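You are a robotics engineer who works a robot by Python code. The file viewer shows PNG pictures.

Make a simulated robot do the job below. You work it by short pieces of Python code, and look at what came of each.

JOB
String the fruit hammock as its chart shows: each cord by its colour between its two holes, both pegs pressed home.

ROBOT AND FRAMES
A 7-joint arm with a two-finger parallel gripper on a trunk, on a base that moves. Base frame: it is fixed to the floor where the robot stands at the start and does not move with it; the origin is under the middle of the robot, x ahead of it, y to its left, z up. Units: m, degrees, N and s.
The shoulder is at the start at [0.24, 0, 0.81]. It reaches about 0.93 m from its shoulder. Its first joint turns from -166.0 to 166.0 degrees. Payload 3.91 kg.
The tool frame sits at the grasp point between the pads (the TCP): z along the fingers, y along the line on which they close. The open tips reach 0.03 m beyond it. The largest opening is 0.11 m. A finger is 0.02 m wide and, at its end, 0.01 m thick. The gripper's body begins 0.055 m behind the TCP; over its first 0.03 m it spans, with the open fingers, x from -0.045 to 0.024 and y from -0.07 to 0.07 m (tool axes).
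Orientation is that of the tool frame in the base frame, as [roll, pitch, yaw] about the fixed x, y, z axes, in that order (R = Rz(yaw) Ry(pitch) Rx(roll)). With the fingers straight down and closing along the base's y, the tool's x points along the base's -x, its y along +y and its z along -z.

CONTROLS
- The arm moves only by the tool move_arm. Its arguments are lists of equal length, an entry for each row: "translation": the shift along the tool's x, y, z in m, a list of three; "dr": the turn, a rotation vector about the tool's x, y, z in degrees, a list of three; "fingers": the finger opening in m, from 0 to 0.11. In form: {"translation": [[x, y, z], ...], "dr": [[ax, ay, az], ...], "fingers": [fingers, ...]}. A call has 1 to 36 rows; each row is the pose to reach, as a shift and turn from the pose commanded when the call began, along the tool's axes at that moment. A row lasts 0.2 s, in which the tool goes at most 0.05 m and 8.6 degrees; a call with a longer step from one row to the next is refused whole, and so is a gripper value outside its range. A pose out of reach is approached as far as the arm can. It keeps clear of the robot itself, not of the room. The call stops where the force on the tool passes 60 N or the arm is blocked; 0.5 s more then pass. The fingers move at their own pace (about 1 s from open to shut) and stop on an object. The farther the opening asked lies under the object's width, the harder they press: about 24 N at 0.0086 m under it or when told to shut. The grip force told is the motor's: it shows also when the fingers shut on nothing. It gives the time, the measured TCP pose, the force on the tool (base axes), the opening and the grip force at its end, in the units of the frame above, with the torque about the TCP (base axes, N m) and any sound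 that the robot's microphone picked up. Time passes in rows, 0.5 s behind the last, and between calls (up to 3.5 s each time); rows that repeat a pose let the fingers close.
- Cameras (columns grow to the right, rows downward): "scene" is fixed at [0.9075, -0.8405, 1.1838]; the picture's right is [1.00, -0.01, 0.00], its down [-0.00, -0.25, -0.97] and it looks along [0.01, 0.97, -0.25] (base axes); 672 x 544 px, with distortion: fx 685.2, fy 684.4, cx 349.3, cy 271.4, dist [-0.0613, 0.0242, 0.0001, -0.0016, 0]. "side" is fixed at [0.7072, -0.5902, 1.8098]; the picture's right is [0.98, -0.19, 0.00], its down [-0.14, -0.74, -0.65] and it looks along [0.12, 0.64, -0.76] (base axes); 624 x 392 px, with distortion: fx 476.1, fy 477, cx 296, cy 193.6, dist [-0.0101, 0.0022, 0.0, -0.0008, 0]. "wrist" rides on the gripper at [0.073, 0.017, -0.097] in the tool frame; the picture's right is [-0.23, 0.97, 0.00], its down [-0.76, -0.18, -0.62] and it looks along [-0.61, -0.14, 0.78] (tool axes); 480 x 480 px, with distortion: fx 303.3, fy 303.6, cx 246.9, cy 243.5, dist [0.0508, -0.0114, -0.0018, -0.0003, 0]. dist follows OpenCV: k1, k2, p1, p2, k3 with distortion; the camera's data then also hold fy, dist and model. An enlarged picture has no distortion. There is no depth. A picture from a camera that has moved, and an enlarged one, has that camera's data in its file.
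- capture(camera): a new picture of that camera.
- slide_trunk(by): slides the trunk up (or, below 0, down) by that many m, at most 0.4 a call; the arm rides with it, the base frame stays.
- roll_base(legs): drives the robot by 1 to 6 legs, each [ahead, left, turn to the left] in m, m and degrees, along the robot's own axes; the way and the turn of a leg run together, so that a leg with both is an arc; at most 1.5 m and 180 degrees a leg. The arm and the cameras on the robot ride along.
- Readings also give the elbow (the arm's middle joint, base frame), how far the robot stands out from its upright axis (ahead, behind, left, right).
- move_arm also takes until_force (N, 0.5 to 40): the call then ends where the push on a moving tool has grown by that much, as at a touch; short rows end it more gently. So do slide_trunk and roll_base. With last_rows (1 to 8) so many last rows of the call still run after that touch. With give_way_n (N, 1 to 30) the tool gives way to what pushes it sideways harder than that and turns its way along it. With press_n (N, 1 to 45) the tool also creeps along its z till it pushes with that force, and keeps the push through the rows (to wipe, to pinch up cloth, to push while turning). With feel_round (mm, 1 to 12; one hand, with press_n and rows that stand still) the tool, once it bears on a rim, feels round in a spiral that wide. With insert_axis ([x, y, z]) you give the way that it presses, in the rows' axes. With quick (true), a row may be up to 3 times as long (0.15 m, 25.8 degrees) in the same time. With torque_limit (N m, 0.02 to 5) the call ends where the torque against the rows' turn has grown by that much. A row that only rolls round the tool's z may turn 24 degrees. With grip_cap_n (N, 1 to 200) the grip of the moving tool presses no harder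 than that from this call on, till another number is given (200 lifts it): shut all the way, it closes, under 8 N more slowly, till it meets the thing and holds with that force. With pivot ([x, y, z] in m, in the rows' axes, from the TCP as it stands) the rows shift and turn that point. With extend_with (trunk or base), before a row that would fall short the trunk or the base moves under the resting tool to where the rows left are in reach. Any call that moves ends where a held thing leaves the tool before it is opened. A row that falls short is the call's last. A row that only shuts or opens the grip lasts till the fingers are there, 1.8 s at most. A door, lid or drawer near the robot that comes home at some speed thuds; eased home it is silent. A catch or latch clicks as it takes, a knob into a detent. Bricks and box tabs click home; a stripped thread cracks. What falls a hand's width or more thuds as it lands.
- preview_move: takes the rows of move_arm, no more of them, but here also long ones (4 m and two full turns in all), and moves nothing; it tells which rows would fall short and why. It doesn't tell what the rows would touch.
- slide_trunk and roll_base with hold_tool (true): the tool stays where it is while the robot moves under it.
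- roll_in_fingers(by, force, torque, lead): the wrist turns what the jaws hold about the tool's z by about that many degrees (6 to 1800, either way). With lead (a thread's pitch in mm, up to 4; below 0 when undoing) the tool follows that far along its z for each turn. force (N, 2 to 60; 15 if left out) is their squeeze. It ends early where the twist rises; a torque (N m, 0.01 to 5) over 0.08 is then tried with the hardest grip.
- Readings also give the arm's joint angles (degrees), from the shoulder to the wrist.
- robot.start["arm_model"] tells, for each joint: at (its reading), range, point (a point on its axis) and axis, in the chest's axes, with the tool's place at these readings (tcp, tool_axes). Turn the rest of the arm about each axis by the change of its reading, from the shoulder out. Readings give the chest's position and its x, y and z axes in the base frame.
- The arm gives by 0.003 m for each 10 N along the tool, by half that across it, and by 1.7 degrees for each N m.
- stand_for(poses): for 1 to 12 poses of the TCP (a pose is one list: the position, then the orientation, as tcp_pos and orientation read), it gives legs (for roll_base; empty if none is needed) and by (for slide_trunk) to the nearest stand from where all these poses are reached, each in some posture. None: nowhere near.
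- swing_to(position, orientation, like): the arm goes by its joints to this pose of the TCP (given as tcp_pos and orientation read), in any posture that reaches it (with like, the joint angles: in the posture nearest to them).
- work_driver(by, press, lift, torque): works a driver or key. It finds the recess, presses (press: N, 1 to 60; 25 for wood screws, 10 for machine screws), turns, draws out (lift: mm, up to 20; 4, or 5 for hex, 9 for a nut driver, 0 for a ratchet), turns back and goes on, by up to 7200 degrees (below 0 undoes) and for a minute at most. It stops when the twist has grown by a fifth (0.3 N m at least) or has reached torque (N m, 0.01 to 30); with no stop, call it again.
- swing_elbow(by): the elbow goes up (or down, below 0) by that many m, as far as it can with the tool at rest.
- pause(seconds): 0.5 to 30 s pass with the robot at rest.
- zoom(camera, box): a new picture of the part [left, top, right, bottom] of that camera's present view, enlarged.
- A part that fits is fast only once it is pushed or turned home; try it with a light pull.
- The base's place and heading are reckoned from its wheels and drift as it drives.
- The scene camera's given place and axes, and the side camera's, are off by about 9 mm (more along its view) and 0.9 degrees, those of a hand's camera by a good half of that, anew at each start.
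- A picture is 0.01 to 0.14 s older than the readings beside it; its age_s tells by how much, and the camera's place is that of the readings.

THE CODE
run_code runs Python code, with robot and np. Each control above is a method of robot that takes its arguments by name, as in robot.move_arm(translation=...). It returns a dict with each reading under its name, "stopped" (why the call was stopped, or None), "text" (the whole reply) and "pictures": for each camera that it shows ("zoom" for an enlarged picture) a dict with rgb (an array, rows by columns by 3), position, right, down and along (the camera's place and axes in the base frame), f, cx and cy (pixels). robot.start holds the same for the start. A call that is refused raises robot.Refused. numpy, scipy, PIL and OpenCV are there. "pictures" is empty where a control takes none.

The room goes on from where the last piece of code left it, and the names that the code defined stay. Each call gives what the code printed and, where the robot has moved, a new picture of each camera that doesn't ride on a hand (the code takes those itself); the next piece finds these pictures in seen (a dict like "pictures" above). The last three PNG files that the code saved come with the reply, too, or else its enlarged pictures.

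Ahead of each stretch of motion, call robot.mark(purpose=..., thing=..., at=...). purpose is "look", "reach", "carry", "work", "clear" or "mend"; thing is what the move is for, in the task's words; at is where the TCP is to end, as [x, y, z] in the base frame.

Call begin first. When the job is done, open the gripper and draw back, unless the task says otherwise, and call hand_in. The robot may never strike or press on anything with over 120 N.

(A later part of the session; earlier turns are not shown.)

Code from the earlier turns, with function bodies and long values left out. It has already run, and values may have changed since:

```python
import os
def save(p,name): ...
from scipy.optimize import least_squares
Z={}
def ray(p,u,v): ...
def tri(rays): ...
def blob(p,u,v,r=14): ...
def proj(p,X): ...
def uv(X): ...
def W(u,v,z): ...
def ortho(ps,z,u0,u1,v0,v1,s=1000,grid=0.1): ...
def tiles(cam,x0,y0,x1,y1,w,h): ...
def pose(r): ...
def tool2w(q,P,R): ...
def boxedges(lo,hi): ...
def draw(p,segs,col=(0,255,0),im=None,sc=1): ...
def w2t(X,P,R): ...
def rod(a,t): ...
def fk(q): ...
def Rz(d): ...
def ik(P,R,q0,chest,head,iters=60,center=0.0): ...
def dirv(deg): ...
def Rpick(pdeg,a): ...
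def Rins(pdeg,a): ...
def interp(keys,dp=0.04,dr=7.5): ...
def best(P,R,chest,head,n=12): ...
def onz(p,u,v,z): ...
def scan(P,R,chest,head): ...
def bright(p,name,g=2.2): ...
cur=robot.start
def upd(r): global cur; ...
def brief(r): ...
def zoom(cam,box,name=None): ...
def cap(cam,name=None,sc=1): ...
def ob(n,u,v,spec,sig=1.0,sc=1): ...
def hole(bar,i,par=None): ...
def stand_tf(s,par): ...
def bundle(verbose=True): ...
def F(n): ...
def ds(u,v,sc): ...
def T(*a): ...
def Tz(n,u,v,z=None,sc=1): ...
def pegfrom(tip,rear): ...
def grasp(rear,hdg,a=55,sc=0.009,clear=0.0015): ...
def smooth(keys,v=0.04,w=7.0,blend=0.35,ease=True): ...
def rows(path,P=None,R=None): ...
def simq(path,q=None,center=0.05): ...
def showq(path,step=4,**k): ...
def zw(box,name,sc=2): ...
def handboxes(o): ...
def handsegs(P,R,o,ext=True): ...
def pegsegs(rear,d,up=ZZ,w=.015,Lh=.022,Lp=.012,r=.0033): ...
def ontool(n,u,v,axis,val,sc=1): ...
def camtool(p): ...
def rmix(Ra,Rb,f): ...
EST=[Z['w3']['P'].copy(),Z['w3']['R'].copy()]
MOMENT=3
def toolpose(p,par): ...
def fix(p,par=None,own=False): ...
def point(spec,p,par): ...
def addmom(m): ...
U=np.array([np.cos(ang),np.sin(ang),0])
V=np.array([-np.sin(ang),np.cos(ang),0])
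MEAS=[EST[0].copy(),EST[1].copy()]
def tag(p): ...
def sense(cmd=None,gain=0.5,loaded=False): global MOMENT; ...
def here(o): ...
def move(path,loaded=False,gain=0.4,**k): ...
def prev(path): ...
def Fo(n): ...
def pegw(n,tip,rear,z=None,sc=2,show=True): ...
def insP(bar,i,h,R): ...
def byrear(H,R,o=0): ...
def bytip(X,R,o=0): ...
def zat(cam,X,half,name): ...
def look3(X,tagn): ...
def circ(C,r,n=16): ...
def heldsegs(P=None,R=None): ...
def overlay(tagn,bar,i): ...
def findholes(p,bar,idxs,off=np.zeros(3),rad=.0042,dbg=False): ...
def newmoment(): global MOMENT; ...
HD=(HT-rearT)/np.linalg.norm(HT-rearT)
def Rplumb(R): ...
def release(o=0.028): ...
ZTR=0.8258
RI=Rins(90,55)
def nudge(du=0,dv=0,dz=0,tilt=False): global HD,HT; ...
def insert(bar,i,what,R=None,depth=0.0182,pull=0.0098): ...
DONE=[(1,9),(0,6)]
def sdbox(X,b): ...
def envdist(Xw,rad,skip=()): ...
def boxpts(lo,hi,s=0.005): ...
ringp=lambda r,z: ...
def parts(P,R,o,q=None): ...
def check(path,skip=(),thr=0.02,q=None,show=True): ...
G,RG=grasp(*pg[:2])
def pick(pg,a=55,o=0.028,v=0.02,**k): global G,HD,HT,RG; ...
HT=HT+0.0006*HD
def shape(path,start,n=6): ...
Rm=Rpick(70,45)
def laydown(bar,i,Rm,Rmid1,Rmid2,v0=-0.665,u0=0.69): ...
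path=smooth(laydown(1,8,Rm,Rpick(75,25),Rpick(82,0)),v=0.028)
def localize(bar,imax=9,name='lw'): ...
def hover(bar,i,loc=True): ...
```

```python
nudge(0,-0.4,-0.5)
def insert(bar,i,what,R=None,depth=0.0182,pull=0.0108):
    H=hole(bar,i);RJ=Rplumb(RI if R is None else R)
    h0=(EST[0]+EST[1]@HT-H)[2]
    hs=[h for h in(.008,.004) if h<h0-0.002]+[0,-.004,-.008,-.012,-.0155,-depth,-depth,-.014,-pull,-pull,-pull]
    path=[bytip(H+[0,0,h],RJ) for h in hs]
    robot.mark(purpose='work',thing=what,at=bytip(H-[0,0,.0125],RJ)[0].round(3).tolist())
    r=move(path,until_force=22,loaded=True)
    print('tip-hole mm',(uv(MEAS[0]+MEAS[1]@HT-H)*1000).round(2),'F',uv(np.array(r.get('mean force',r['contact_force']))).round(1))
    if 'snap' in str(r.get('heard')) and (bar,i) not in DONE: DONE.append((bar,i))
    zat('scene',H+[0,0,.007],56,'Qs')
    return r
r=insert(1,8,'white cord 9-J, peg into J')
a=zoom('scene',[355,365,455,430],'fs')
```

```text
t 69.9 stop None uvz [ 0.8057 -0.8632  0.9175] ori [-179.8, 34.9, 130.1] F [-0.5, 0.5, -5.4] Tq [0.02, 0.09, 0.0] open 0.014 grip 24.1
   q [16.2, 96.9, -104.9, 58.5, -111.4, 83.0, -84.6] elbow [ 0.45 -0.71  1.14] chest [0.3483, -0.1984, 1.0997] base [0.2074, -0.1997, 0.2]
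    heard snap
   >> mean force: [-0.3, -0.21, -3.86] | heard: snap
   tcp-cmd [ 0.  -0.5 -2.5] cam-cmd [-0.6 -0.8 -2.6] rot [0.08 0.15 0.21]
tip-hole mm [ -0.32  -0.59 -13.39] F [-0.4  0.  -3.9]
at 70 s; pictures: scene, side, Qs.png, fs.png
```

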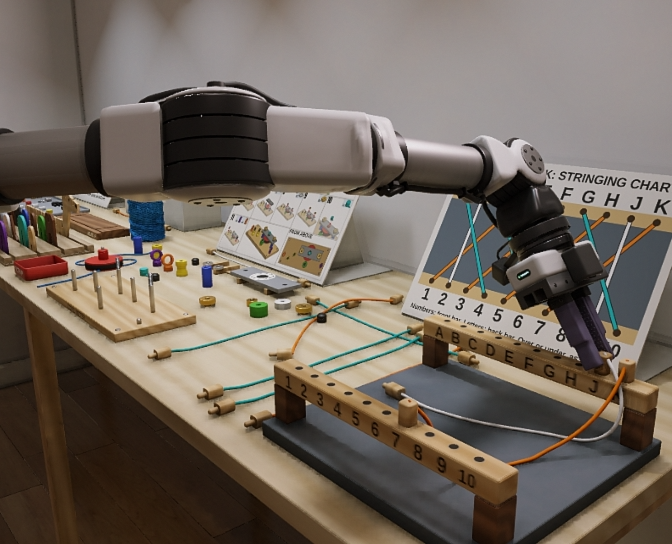

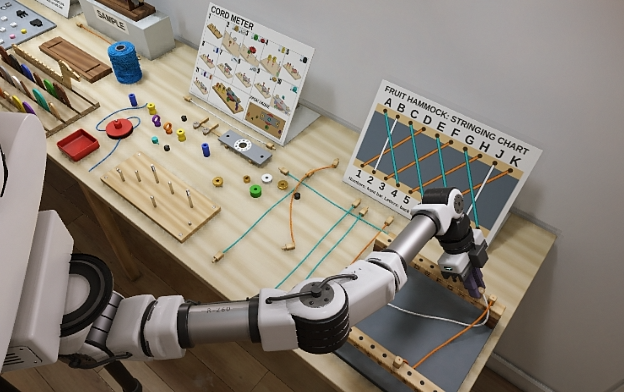

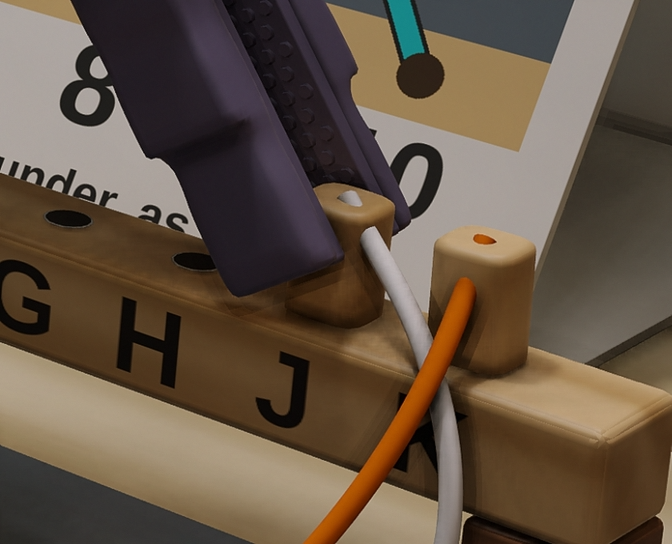

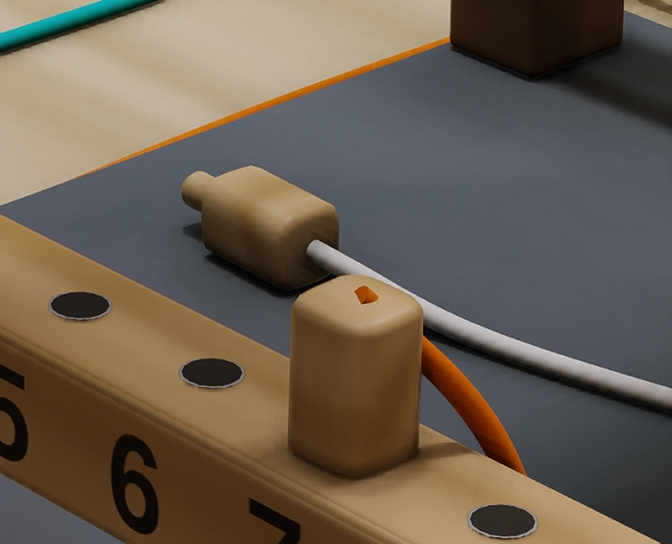

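```python
pg=pegfrom(Tz('fs',186,187,ZTR),Tz('fs',313,249,ZTR));print(uv(pg[0]),pg[1:])
def totray(pg,what,a=55):
    global G,RG
    G,RG=grasp(*pg[:2],a=a);pre,k0=release()
    mid=(EST[0]+G)/2;mid[2]=1.0
    path=smooth([k0,(EST[0]+[0,0,.05]+.012*V,EST[1],.028),(mid-0.02*(EST[0]-G)@U*U*10,Rpick(90,10),.032),(G+[0,0,.09],RG,.032),(G+[0,0,.035],RG,.032)],v=0.035,w=7.8)
    check(path+[(G,RG,.028)])
    robot.mark(purpose='reach',thing=what,at=G.round(3).tolist())
    move(pre+path,gain=0.7)
    zw([165,130,355,320],'pw')
totray(pg,'white cord 9-J, second peg')
```

```text
[ 0.69431817 -0.68954702  0.8258    ] (np.float64(88.77451926178085), np.float64(0.034171783226653))
rows 17 close: finger-tray 2mm@16, finger-peg1_9 7mm@0, finger-table 20mm@16
  q end [  34.   76.  -91.   62.  -48.   94. -101.] min margins [128.  23.  43.  57.  53.  17.  71.] max err 0.0 max step 6.0 elbow end [ 0.35 -0.77  1.01]
t 75.0 stop None uvz [ 0.694  -0.7013  0.8799] ori [-179.9, -54.8, 128.3] F [0.1, -1.0, 0.6] Tq [-0.01, -0.01, 0.02] open 0.0315 grip 0.0
   q [34.7, 71.8, -78.1, 64.7, -56.7, 100.2, -94.1] elbow [ 0.35 -0.76  0.99] chest [0.348, -0.1984, 1.0999] base [0.2074, -0.1997, 0.2]
   tcp-cmd [-0.1 -1.9 -0.3] cam-cmd [-0.3 -1.8 -1. ] rot [-0.14  0.03 -0.21]
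at 75 s; pictures: scene, side, pw.png
```

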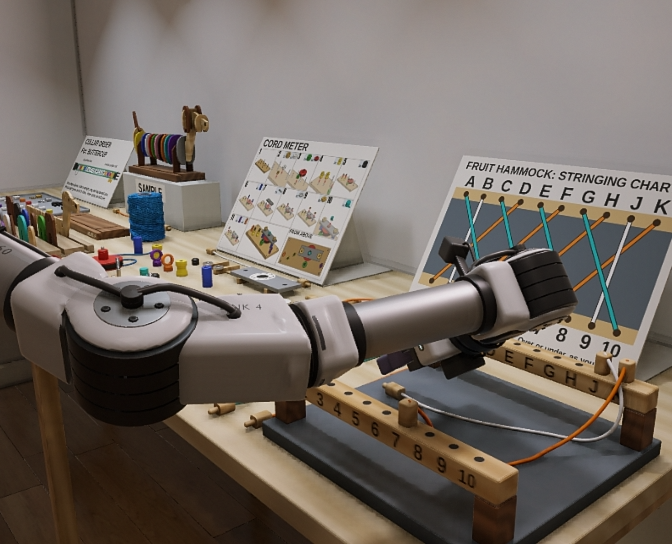

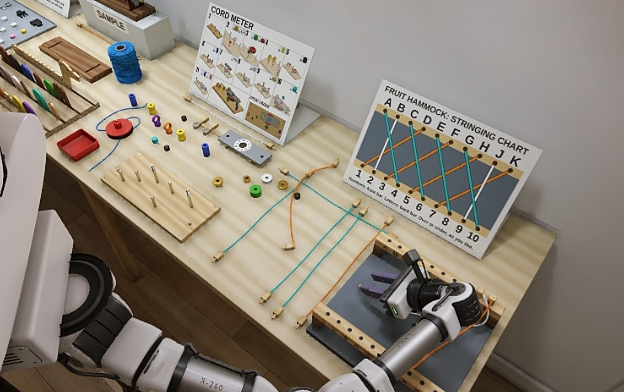

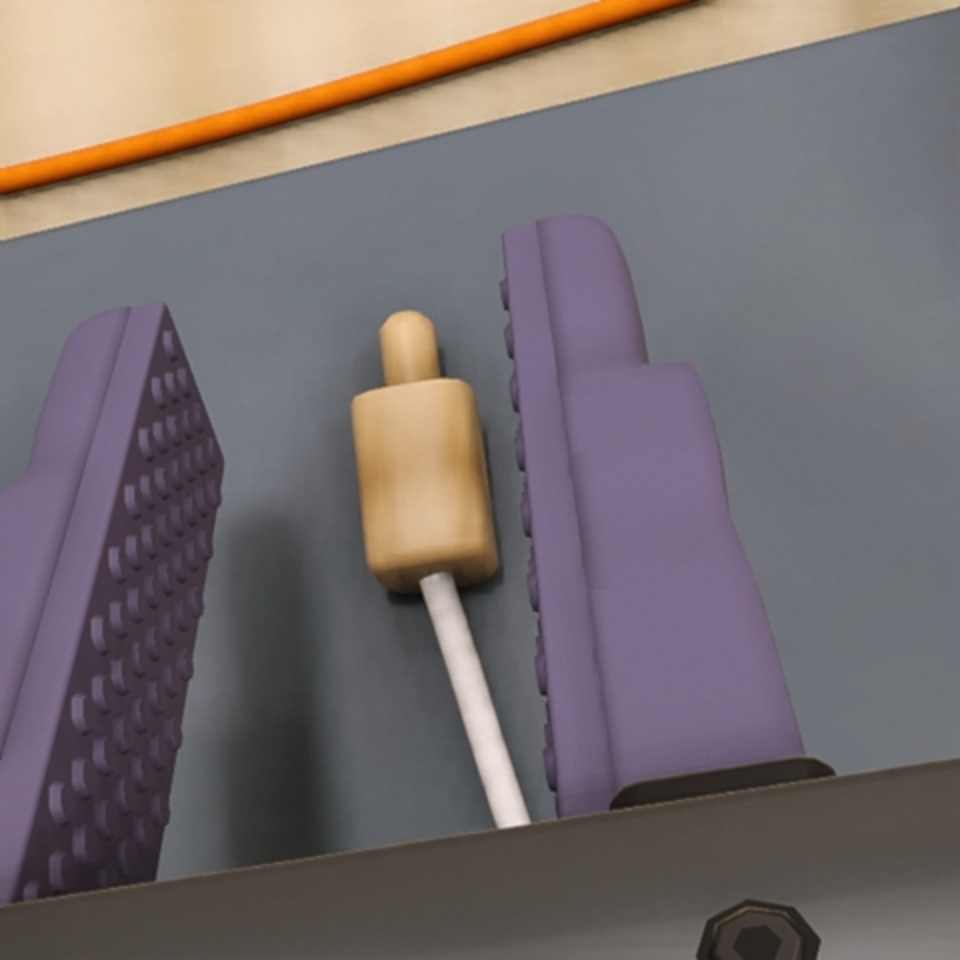

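```python
pg=pegw('pw',(407,311),(437,575),z=ZTR)
pick(pg)
def tohole(bar,i,what,zc=0.98):
    H=hole(bar,i);h=uv(H);e=uv(EST[0]);s=1 if bar==0 else -1
    k=[here(0),(EST[0]+[0,0,.07]-0.01*V,rmix(EST[1],RI,.1),0),byrear(W(h[0]+s*.075,.75*h[1]+.25*e[1],zc),rmix(EST[1],RI,.6)),bytip(H+[0,0,.05]+s*.004*U,RI),bytip(H+[0,0,.008],RI)]
    path=smooth(k,v=0.03,w=7.8);check(path)
    robot.mark(purpose='carry',thing=what,at=bytip(H-[0,0,.012],RI)[0].round(3).tolist())
    move(path);hover(bar,i)
assert 0.0125<cur['opening']<0.0155
tohole(0,8,'white cord 9-J, peg for 9')
```

```text
peg [ 0.6943 -0.6889  0.8258] [8.71411e+01 3.47000e-02]
t 76.7 stop None uvz [ 0.6933 -0.6976  0.8459] ori [179.9, -54.8, 127.1] F [0.2, 0.2, 0.4] Tq [0.03, 0.01, -0.02] open 0.0142 grip 24.3
   q [34.9, 69.2, -79.5, 64.0, -58.8, 97.9, -95.8] elbow [ 0.34 -0.76  0.98] chest [0.348, -0.1984, 1.0999] base [0.2074, -0.1997, 0.2]
   >> mean force: [0.23, 0.16, 0.04]
   tcp-cmd [-0.6  1.2  0.7] cam-cmd [-0.2  1.8  0.2] rot [-0.18 -0.05  0.16]
HT [0.0095 0.0003 0.0474]
rows 16 close: finger-tray 16mm@0
  q end [  56.  103.  -98.  111. -115.   87.  -72.] min margins [108.  17.  49.  36.  49.  18.  77.] max err 0.0 max step 8.0 elbow end [ 0.21 -0.79  1.18]
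t 80.3 stop None uvz [ 0.565  -0.8618  0.9375] ori [-179.9, 35.0, 129.9] F [-0.2, 0.8, -0.3] Tq [-0.01, 0.0, 0.0] open 0.0142 grip 24.4
   q [56.7, 101.8, -97.3, 111.4, -115.4, 88.5, -72.9] elbow [ 0.21 -0.79  1.17] chest [0.348, -0.1984, 1.0999] base [0.2074, -0.1997, 0.2]
   tcp-cmd [-1.   1.1 -0.2] cam-cmd [0.7 1.6 0.6] rot [-0.01  0.07  0.05]
   holes [8] shift mm [ 1.56 -0.21 -0.08] res [ 0.1 -0.   0.9  0.6 -0.1]
tip-hole mm [1.49 0.31 7.99] axis [-0. -0. -1.]
at 80 s; pictures: scene, side, hw.png, Qd.png, ov.png
```

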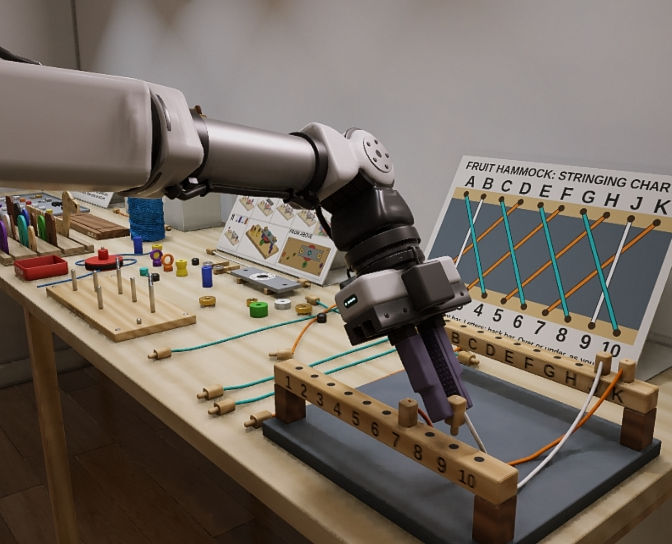

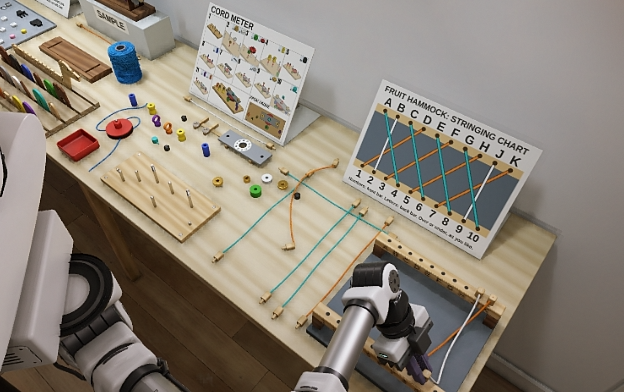

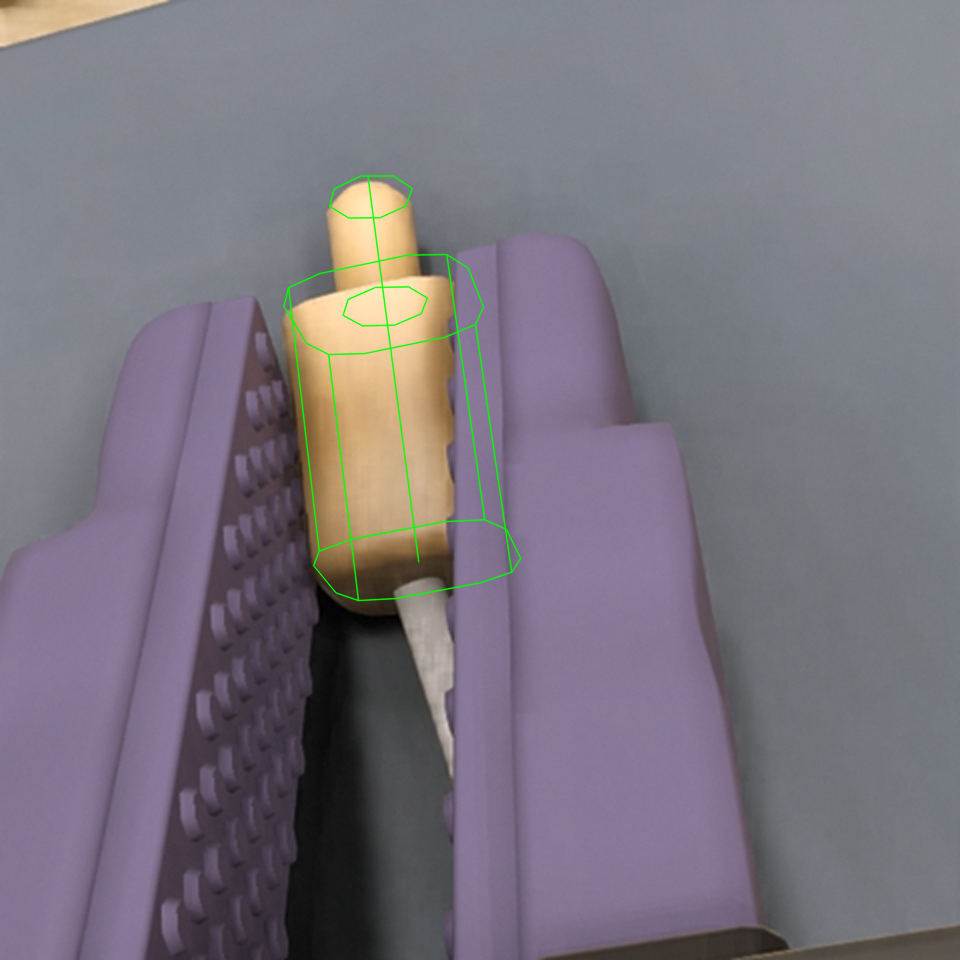

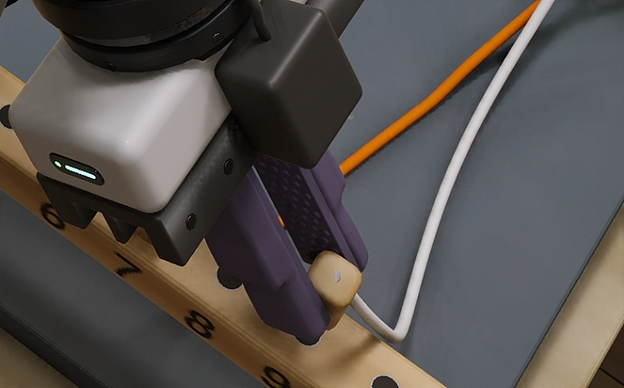

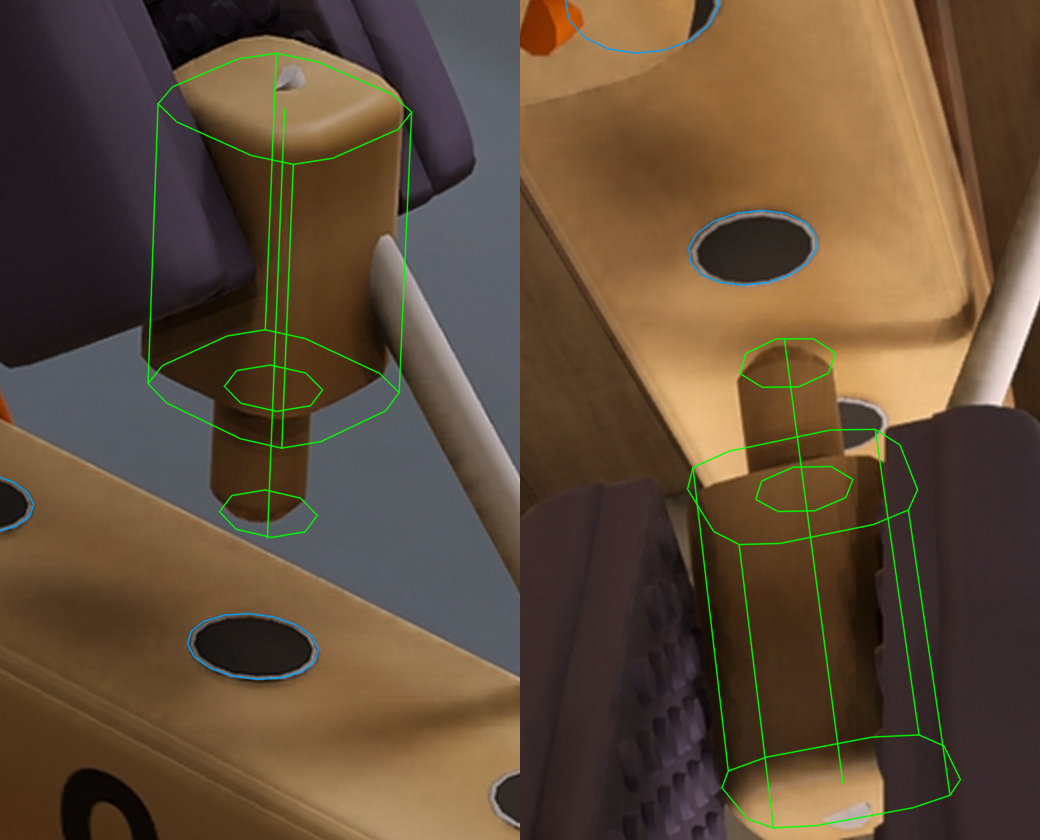

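```python
nudge(0.1,0.9,1.5)
r=insert(0,8,'white cord 9-J, peg into 9')
a=zoom('side',[225,215,335,300],'p1d');b=zoom('scene',[255,330,335,385],'p1s')
```

```text
t 82.9 stop None uvz [ 0.5658 -0.8637  0.9157] ori [-179.9, 34.9, 130.0] F [0.8, 0.4, -3.1] Tq [0.01, 0.06, -0.02] open 0.0142 grip 24.0
   q [56.5, 100.4, -99.7, 111.3, -117.5, 87.1, -71.8] elbow [ 0.21 -0.79  1.16] chest [0.3482, -0.1984, 1.0998] base [0.2074, -0.1997, 0.2]
    heard snap
   >> mean force: [0.8, -0.03, -1.89] | heard: snap
   tcp-cmd [-0.1  0.1 -1.7] cam-cmd [ 0.4  0.6 -1.5] rot [0.12 0.09 0.12]
tip-hole mm [  0.09   0.43 -12.47] F [ 0.6 -0.5 -1.9]
at 83 s; pictures: scene, side, Qs.png, p1d.png, p1s.png
```

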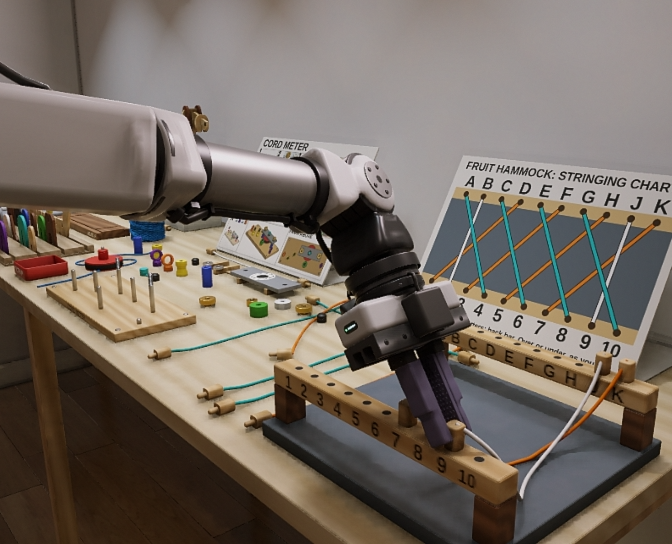

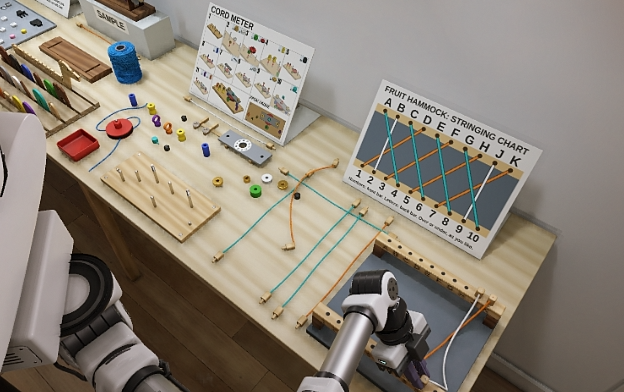

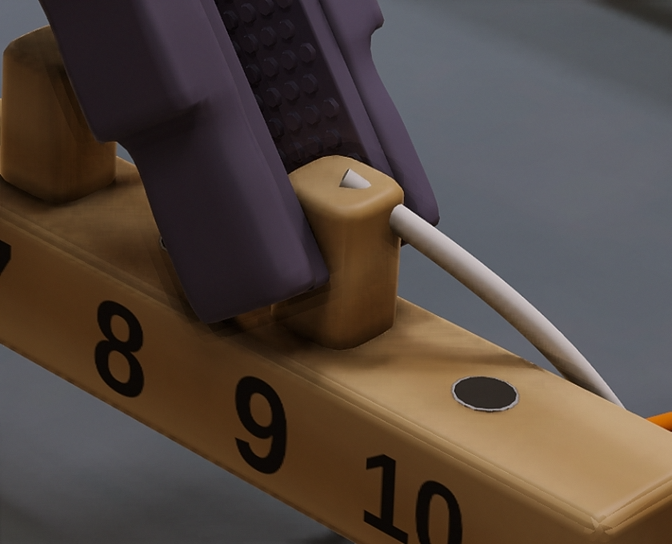

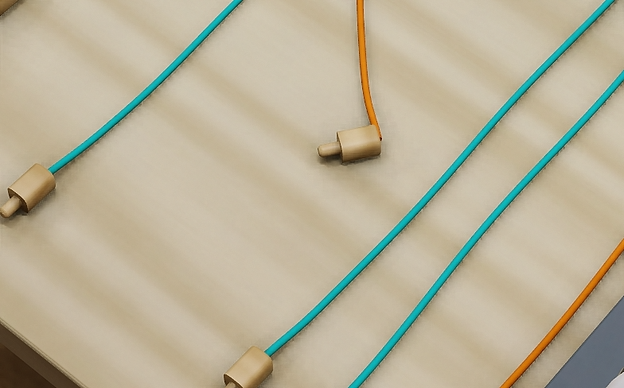

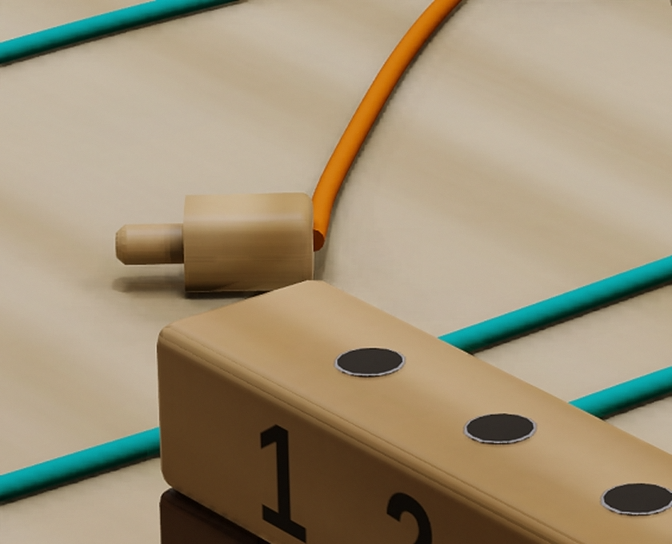

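```python
def grasp(rear,hdg,a=55,sc=0.008,clear=0.0015):
    R=Rpick(hdg,a);C=rear+sc*dirv(hdg);C[2]=rear[2]-0.0075+clear
    return C+0.01*R[:,0]-0.03*R[:,2],R
pg=pegfrom(Tz('w3',347,201,sc=2),Tz('w3',360,268,sc=2));print(uv(pg[0]),pg[1:])
G,RG=grasp(*pg[:2]);pre,k0=release()
path=smooth([k0,(EST[0]+[0,0,.055]+.012*V,EST[1],.028),(W(.72,-.62,1.02),Rpick(55,15),.032),(G+[0,0,.11]-.04*U,RG,.032),(G+[0,0,.035],RG,.032)],v=0.045,w=7.8)
check(path+[(G,RG,.028)],thr=.03);prev(pre+path+[(G,RG,.028)])
```

```text
[ 0.98290555 -0.3713535   0.80752143] (np.float64(14.092288276313731), np.float64(0.03480322308482071))
rows 21 close: finger-table 2mm@20, finger-peg0_9 8mm@0, finger-chart 13mm@20, finger-barF 23mm@0, body-table 27mm@20, finger-peg0_7 29mm@0
  q end [  -3.   73.  -92.   75. -142.   37.   45.] min margins [108.  20.  50.  35.  22.  20. 100.] max err 0.0 max step 12.0 elbow end [ 0.51 -0.62  0.99]
24 every row is in reach
at 83 s; pictures: scene, side
```

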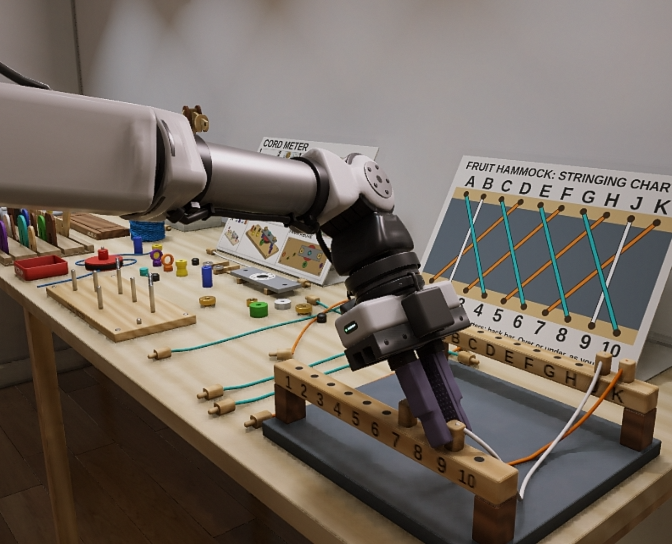

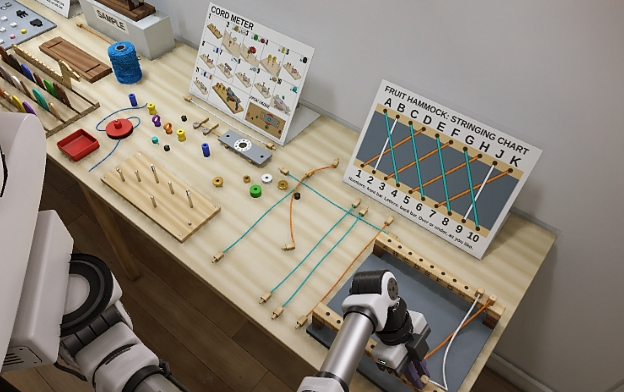

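```python
robot.mark(purpose='reach',thing='orange cord 5-H, first peg',at=G.round(3).tolist())
move(pre+path,gain=0.7)
zw([165,130,355,320],'pw')
check(smooth([here(.03),(G,RG,.028)],v=.02),thr=.05)
```

```text
t 88.2 stop None uvz [ 0.9724 -0.3732  0.8625] ori [-179.3, -55.0, 53.4] F [0.8, 0.2, 0.2] Tq [-0.01, 0.0, 0.04] open 0.0318 grip 0.0
   q [-2.1, 71.0, -84.6, 78.1, -140.2, 42.9, 38.6] elbow [ 0.51 -0.62  0.98] chest [0.3471, -0.1973, 1.0981] base [0.2074, -0.1997, 0.2]
   tcp-cmd [0.  0.8 0.6] cam-cmd [ 0.8 -0.5  1.5] rot [0.38 0.03 0.12]
rows 3 close: finger-table 2mm@2, finger-chart 13mm@2, body-table 27mm@2, elbow-barF 27mm@2, body-chart 35mm@2, fore-barF 37mm@2, elbow-postF 42mm@2, body-knob 43mm@2, upper-barF 45mm@2
  q end [  -3.   70.  -88.   76. -143.   39.   41.] min margins [161.  53.  59.  70.  21.  73. 131.] max err 0.0 max step 2.0 elbow end [ 0.51 -0.61  0.97]
at 88 s; pictures: scene, side, pw.png
```

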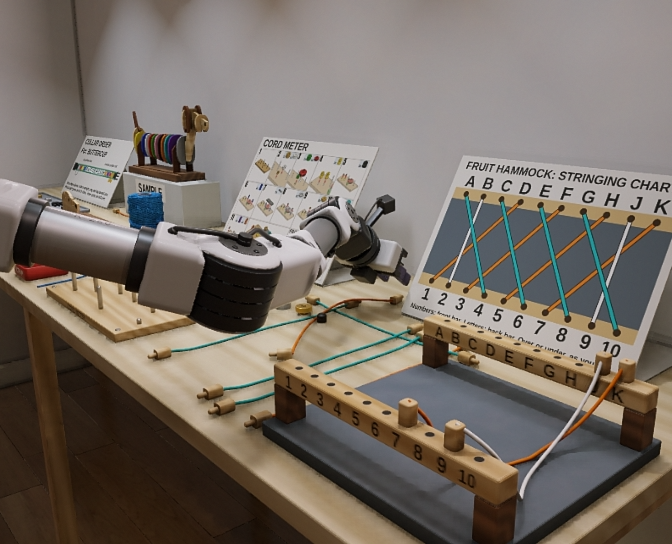

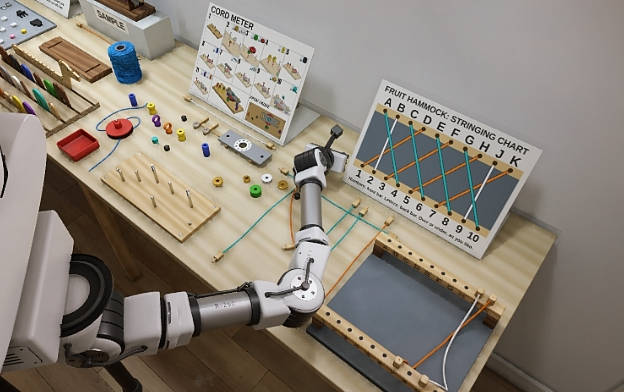

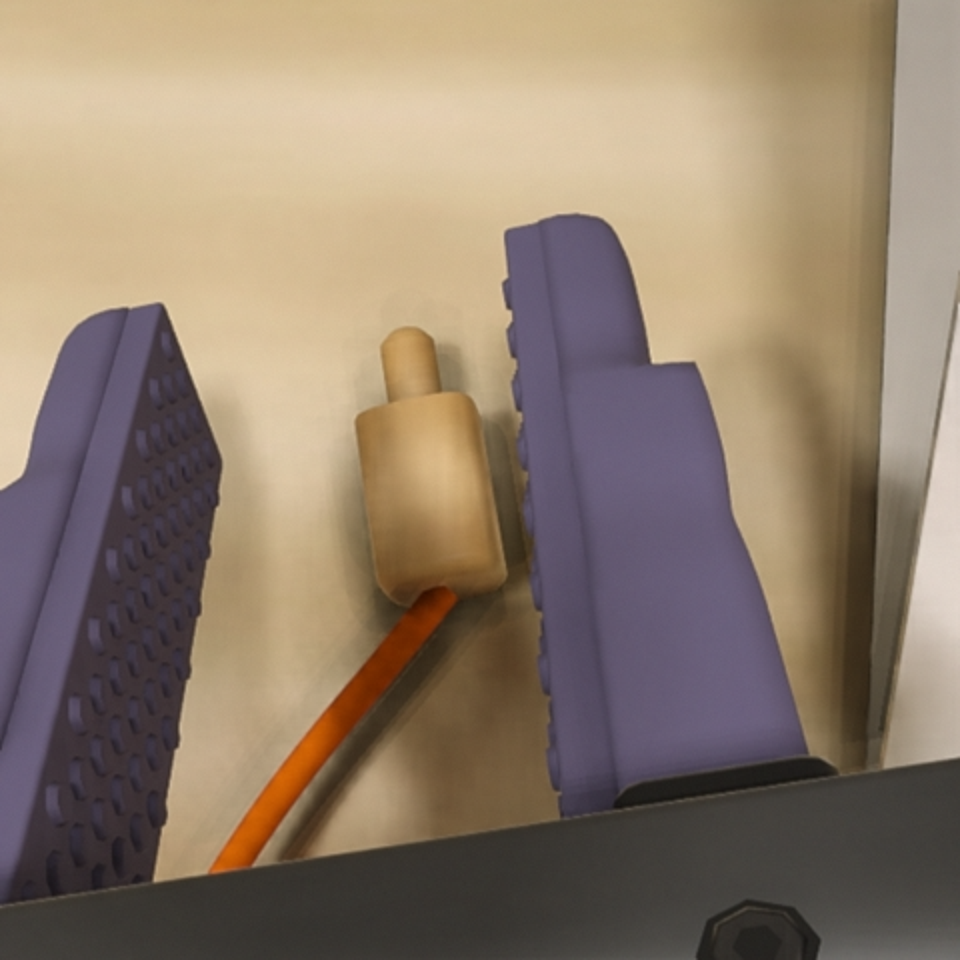

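```python
pg=pegw('pw',(407,327),(441,589))
pick(pg)
Rm=Rpick(40,45)
k=[here(0),(EST[0]+[0,0,.07]-.01*U,EST[1],0),byrear(W(.89,-.33,1.01),Rpick(22,52)),byrear(W(.77,-.39,1.11),Rpick(30,48)),byrear(W(.695,-.46,1.15),Rm)]
k2=[k[-1],byrear(W(.692,-.462,1.22),Rm)];k3=[k2[-1],byrear(W(.69,-.60,1.22),Rm),byrear(W(.69,-.66,1.205),Rm)]
path=shape(smooth(k,v=0.045,ease=False)+smooth(k2,v=0.018,ease=False)+smooth(k3,v=0.04,ease=False),k[0])
check(path);prev(path)
```

```text
peg [ 0.9827 -0.3713  0.8076] [13.5706  0.0346]
t 90.2 stop None uvz [ 0.9723 -0.3744  0.8265] ori [179.5, -55.1, 53.4] F [-0.8, 0.0, 0.3] Tq [-0.03, 0.03, -0.03] open 0.0137 grip 24.2
   q [-2.7, 67.7, -85.5, 76.3, -145.0, 41.4, 40.3] elbow [ 0.5  -0.61  0.97] chest [0.3471, -0.1973, 1.0981] base [0.2074, -0.1997, 0.2]
   >> mean force: [-0.1, 0.02, 0.1]
   tcp-cmd [ 0.1 -0.6 -0.5] cam-cmd [-0.5 -0.9 -0.1] rot [-0.23 -0.13 -0.33]
HT [0.0101 0.0003 0.0483]
rows 26 close: finger-table 8mm@0
  q end [ 43.  95. -52.  92. -64.  86. -21.] min margins [121.  28.  61.  31.  20.  29. 130.] max err 0.0 max step 7.0 elbow end [ 0.29 -0.79  1.15]
26 every row is in reach
at 90 s; pictures: scene, side, hw.png
```

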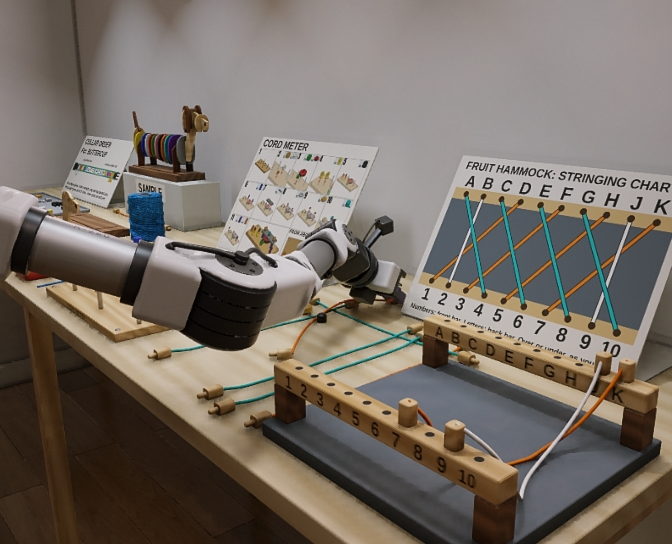

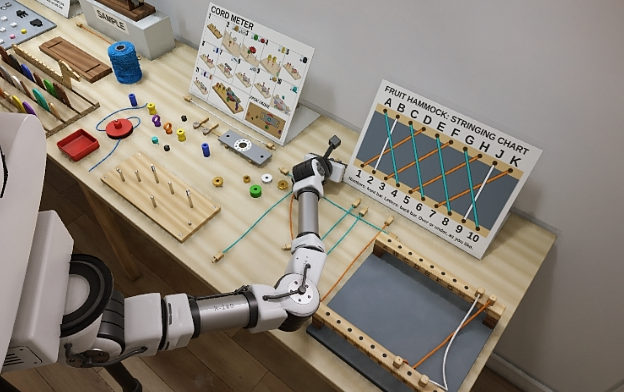

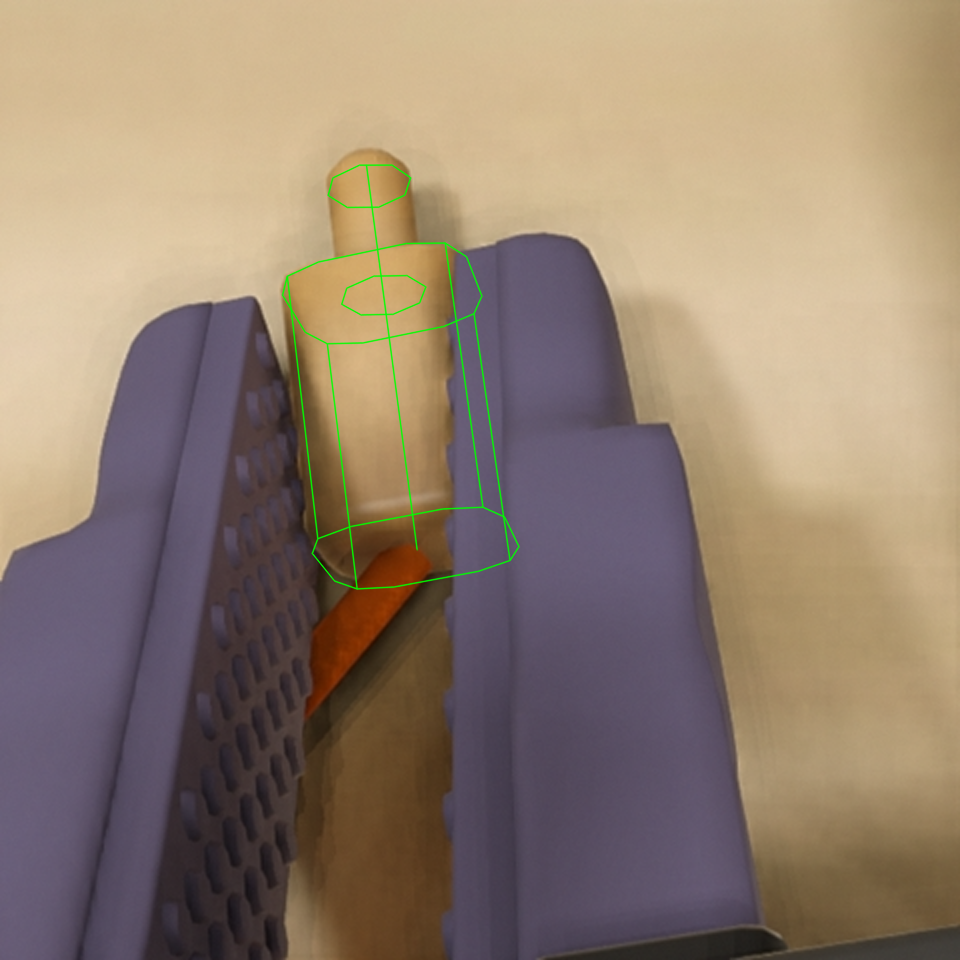

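```python
robot.mark(purpose='carry',thing='orange cord 5-H, peg for H',at=bytip(hole(1,7)-[0,0,.012],RI)[0].round(3).tolist())
move(path)
a=zoom('scene',[280,290,440,420],'h1')
rear=EST[0]+EST[1]@(HT-0.034*HD);print(proj(F('h1'),[rear-[0,0,0.337],rear-[0,0,0.371]]))
```

```text
t 95.8 stop None uvz [ 0.6823 -0.666   1.2256] ori [179.7, -44.8, 80.0] F [-0.3, 0.2, -0.5] Tq [0.0, 0.03, -0.02] open 0.0137 grip 24.2
   q [38.2, 88.6, -44.5, 92.6, -71.7, 93.4, -17.9] elbow [ 0.32 -0.79  1.11] chest [0.3488, -0.1966, 1.0981] base [0.2074, -0.1997, 0.2]
   tcp-cmd [-1.5 -1.3 -0.5] cam-cmd [-1.  -0.3 -1. ] rot [-0.26 -0.03 -0.01]
[[429.06285786 273.98106686]
 [428.0944649  382.13771695]]
at 96 s; pictures: scene, side, h1.png
```

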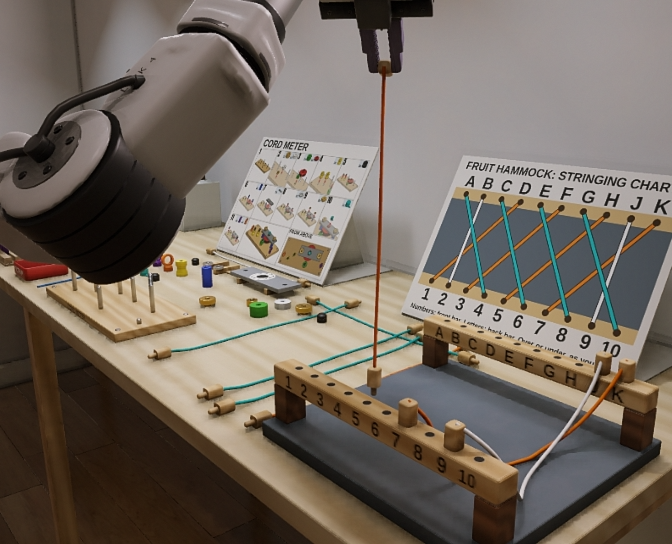

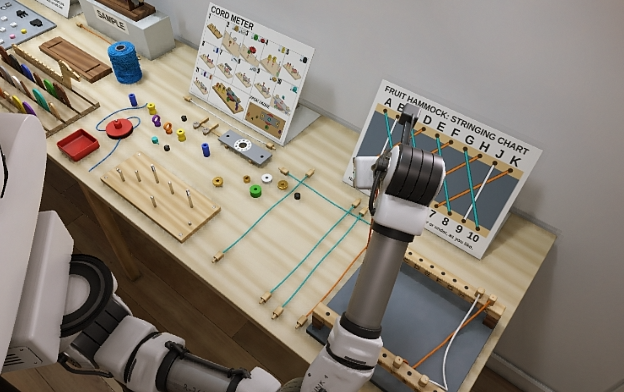

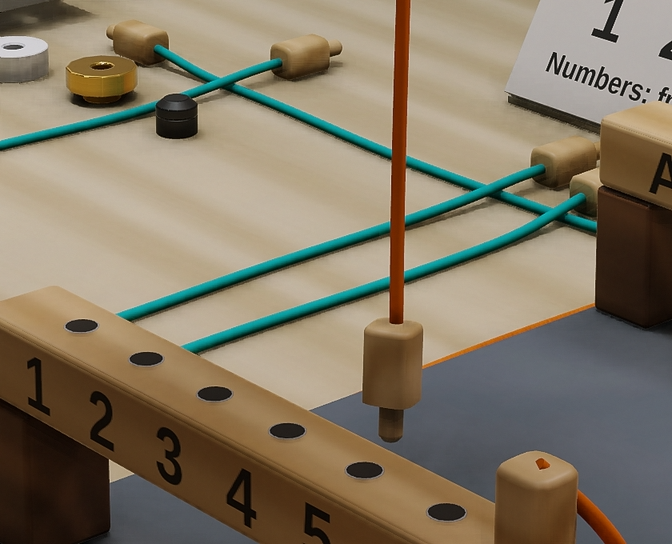

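```python
a=zoom('scene',[280,290,440,420],'h1');b=zoom('side',[320,220,420,310],'h3')
```

```text
at 98 s; pictures: h1.png, h3.png
```

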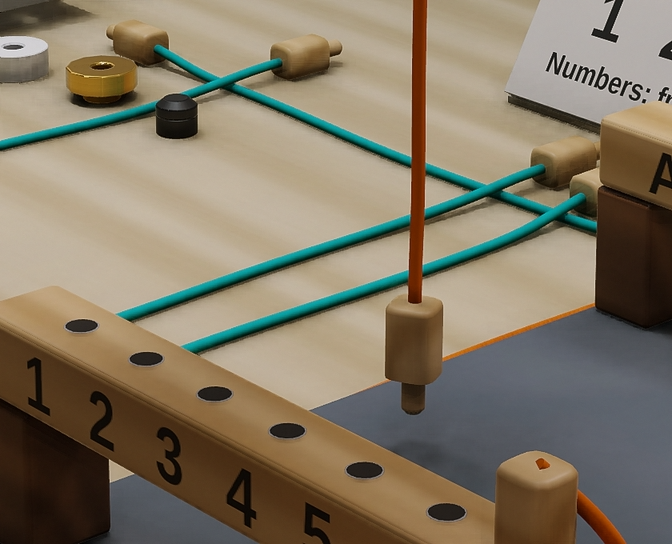

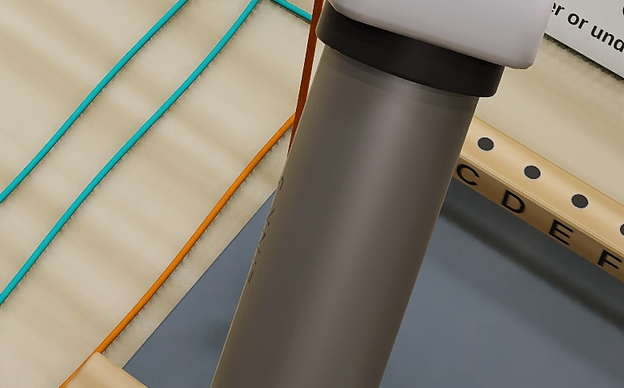

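```python
path=smooth(laydown(1,7,Rm,Rpick(55,25),Rpick(72,0),v0=-0.655,u0=0.685),v=0.028)
check(path)
move(path)
hover(1,7)
```

```text
rows 20 close: finger-peg1_9 19mm@19
  q end [  17.   99. -103.   63. -111.   87.  -81.] min margins [123.  15.  44.  52.  53.   9.  85.] max err 0.0 max step 8.0 elbow end [ 0.45 -0.72  1.14]
t 102.4 stop None uvz [ 0.8056 -0.8341  0.9384] ori [-180.0, 35.1, 129.8] F [0.1, 1.1, -0.4] Tq [0.01, -0.01, 0.02] open 0.0137 grip 23.7
   q [16.5, 97.8, -102.0, 63.1, -112.5, 87.3, -81.7] elbow [ 0.45 -0.72  1.14] chest [0.348, -0.1972, 1.1] base [0.2074, -0.1997, 0.2]
   tcp-cmd [-0.1  1.1 -0.3] cam-cmd [ 1.   0.9 -2. ] rot [-0.08  0.02  0.05]
   holes [5, 6, 7] shift mm [ 0.48 -0.18  0.89] res [ 0.1 -0.1  0.1 -0.2 -0.2  0.4  0.3  0.1  0.6]
tip-hole mm [0.67 0.18 8.44] axis [-0.    -0.001 -1.   ]
at 102 s; pictures: scene, side, Qd.png, ov.png
```

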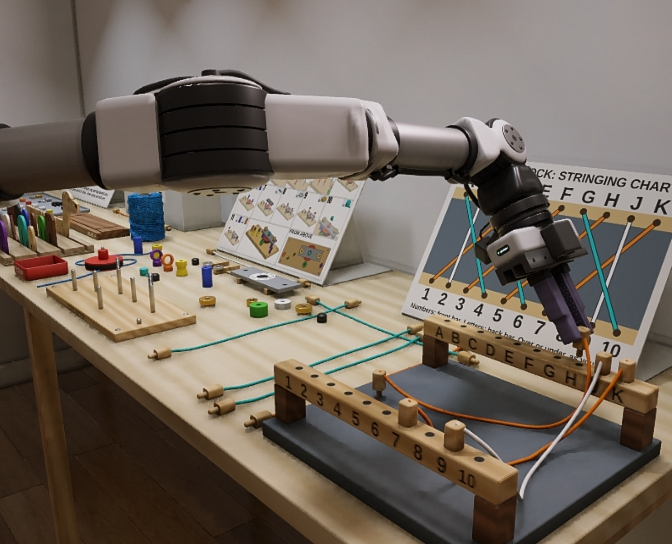

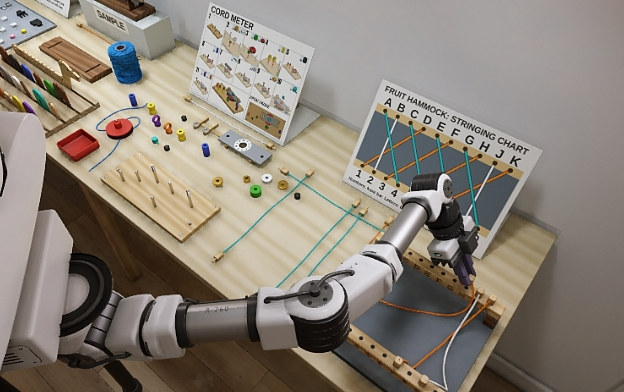

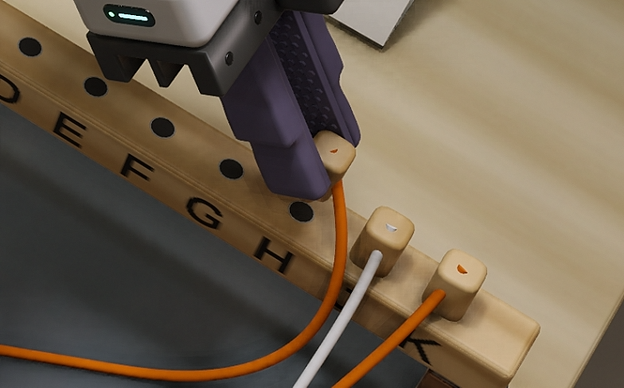

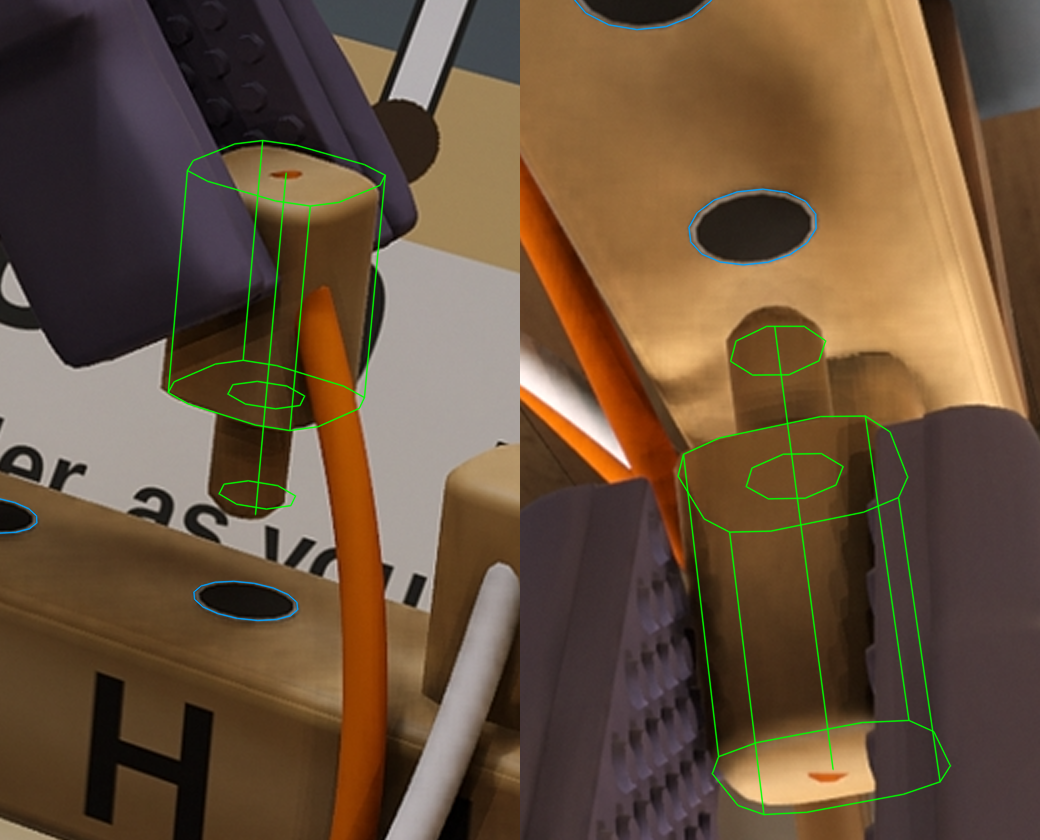

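```python
nudge(-0.1,0.85,0,tilt=True)
r=insert(1,7,'orange cord 5-H, peg into H')
a=zoom('scene',[335,350,435,425],'fs');b=zoom('side',[335,265,425,335],'fd')
```

```text
t 105.0 stop None uvz [ 0.8052 -0.834   0.9173] ori [179.7, 36.4, 129.8] F [3.8, 0.7, -2.6] Tq [0.05, -0.11, 0.05] open 0.0136 grip 23.6
   q [16.7, 96.7, -103.7, 64.5, -114.4, 85.9, -79.4] elbow [ 0.45 -0.72  1.14] chest [0.3483, -0.1972, 1.0998] base [0.2074, -0.1997, 0.2]
    heard snap
   >> mean force: [3.11, -0.39, -2.04] | heard: snap
   tcp-cmd [-0.5  0.9 -2.2] cam-cmd [ 0.5  0.4 -1.9] rot [ 0.   -0.08  0.2 ]
tip-hole mm [  0.14   0.62 -12.81] F [ 2.1 -2.3 -2. ]
at 105 s; pictures: scene, side, Qs.png, fs.png, fd.png
```

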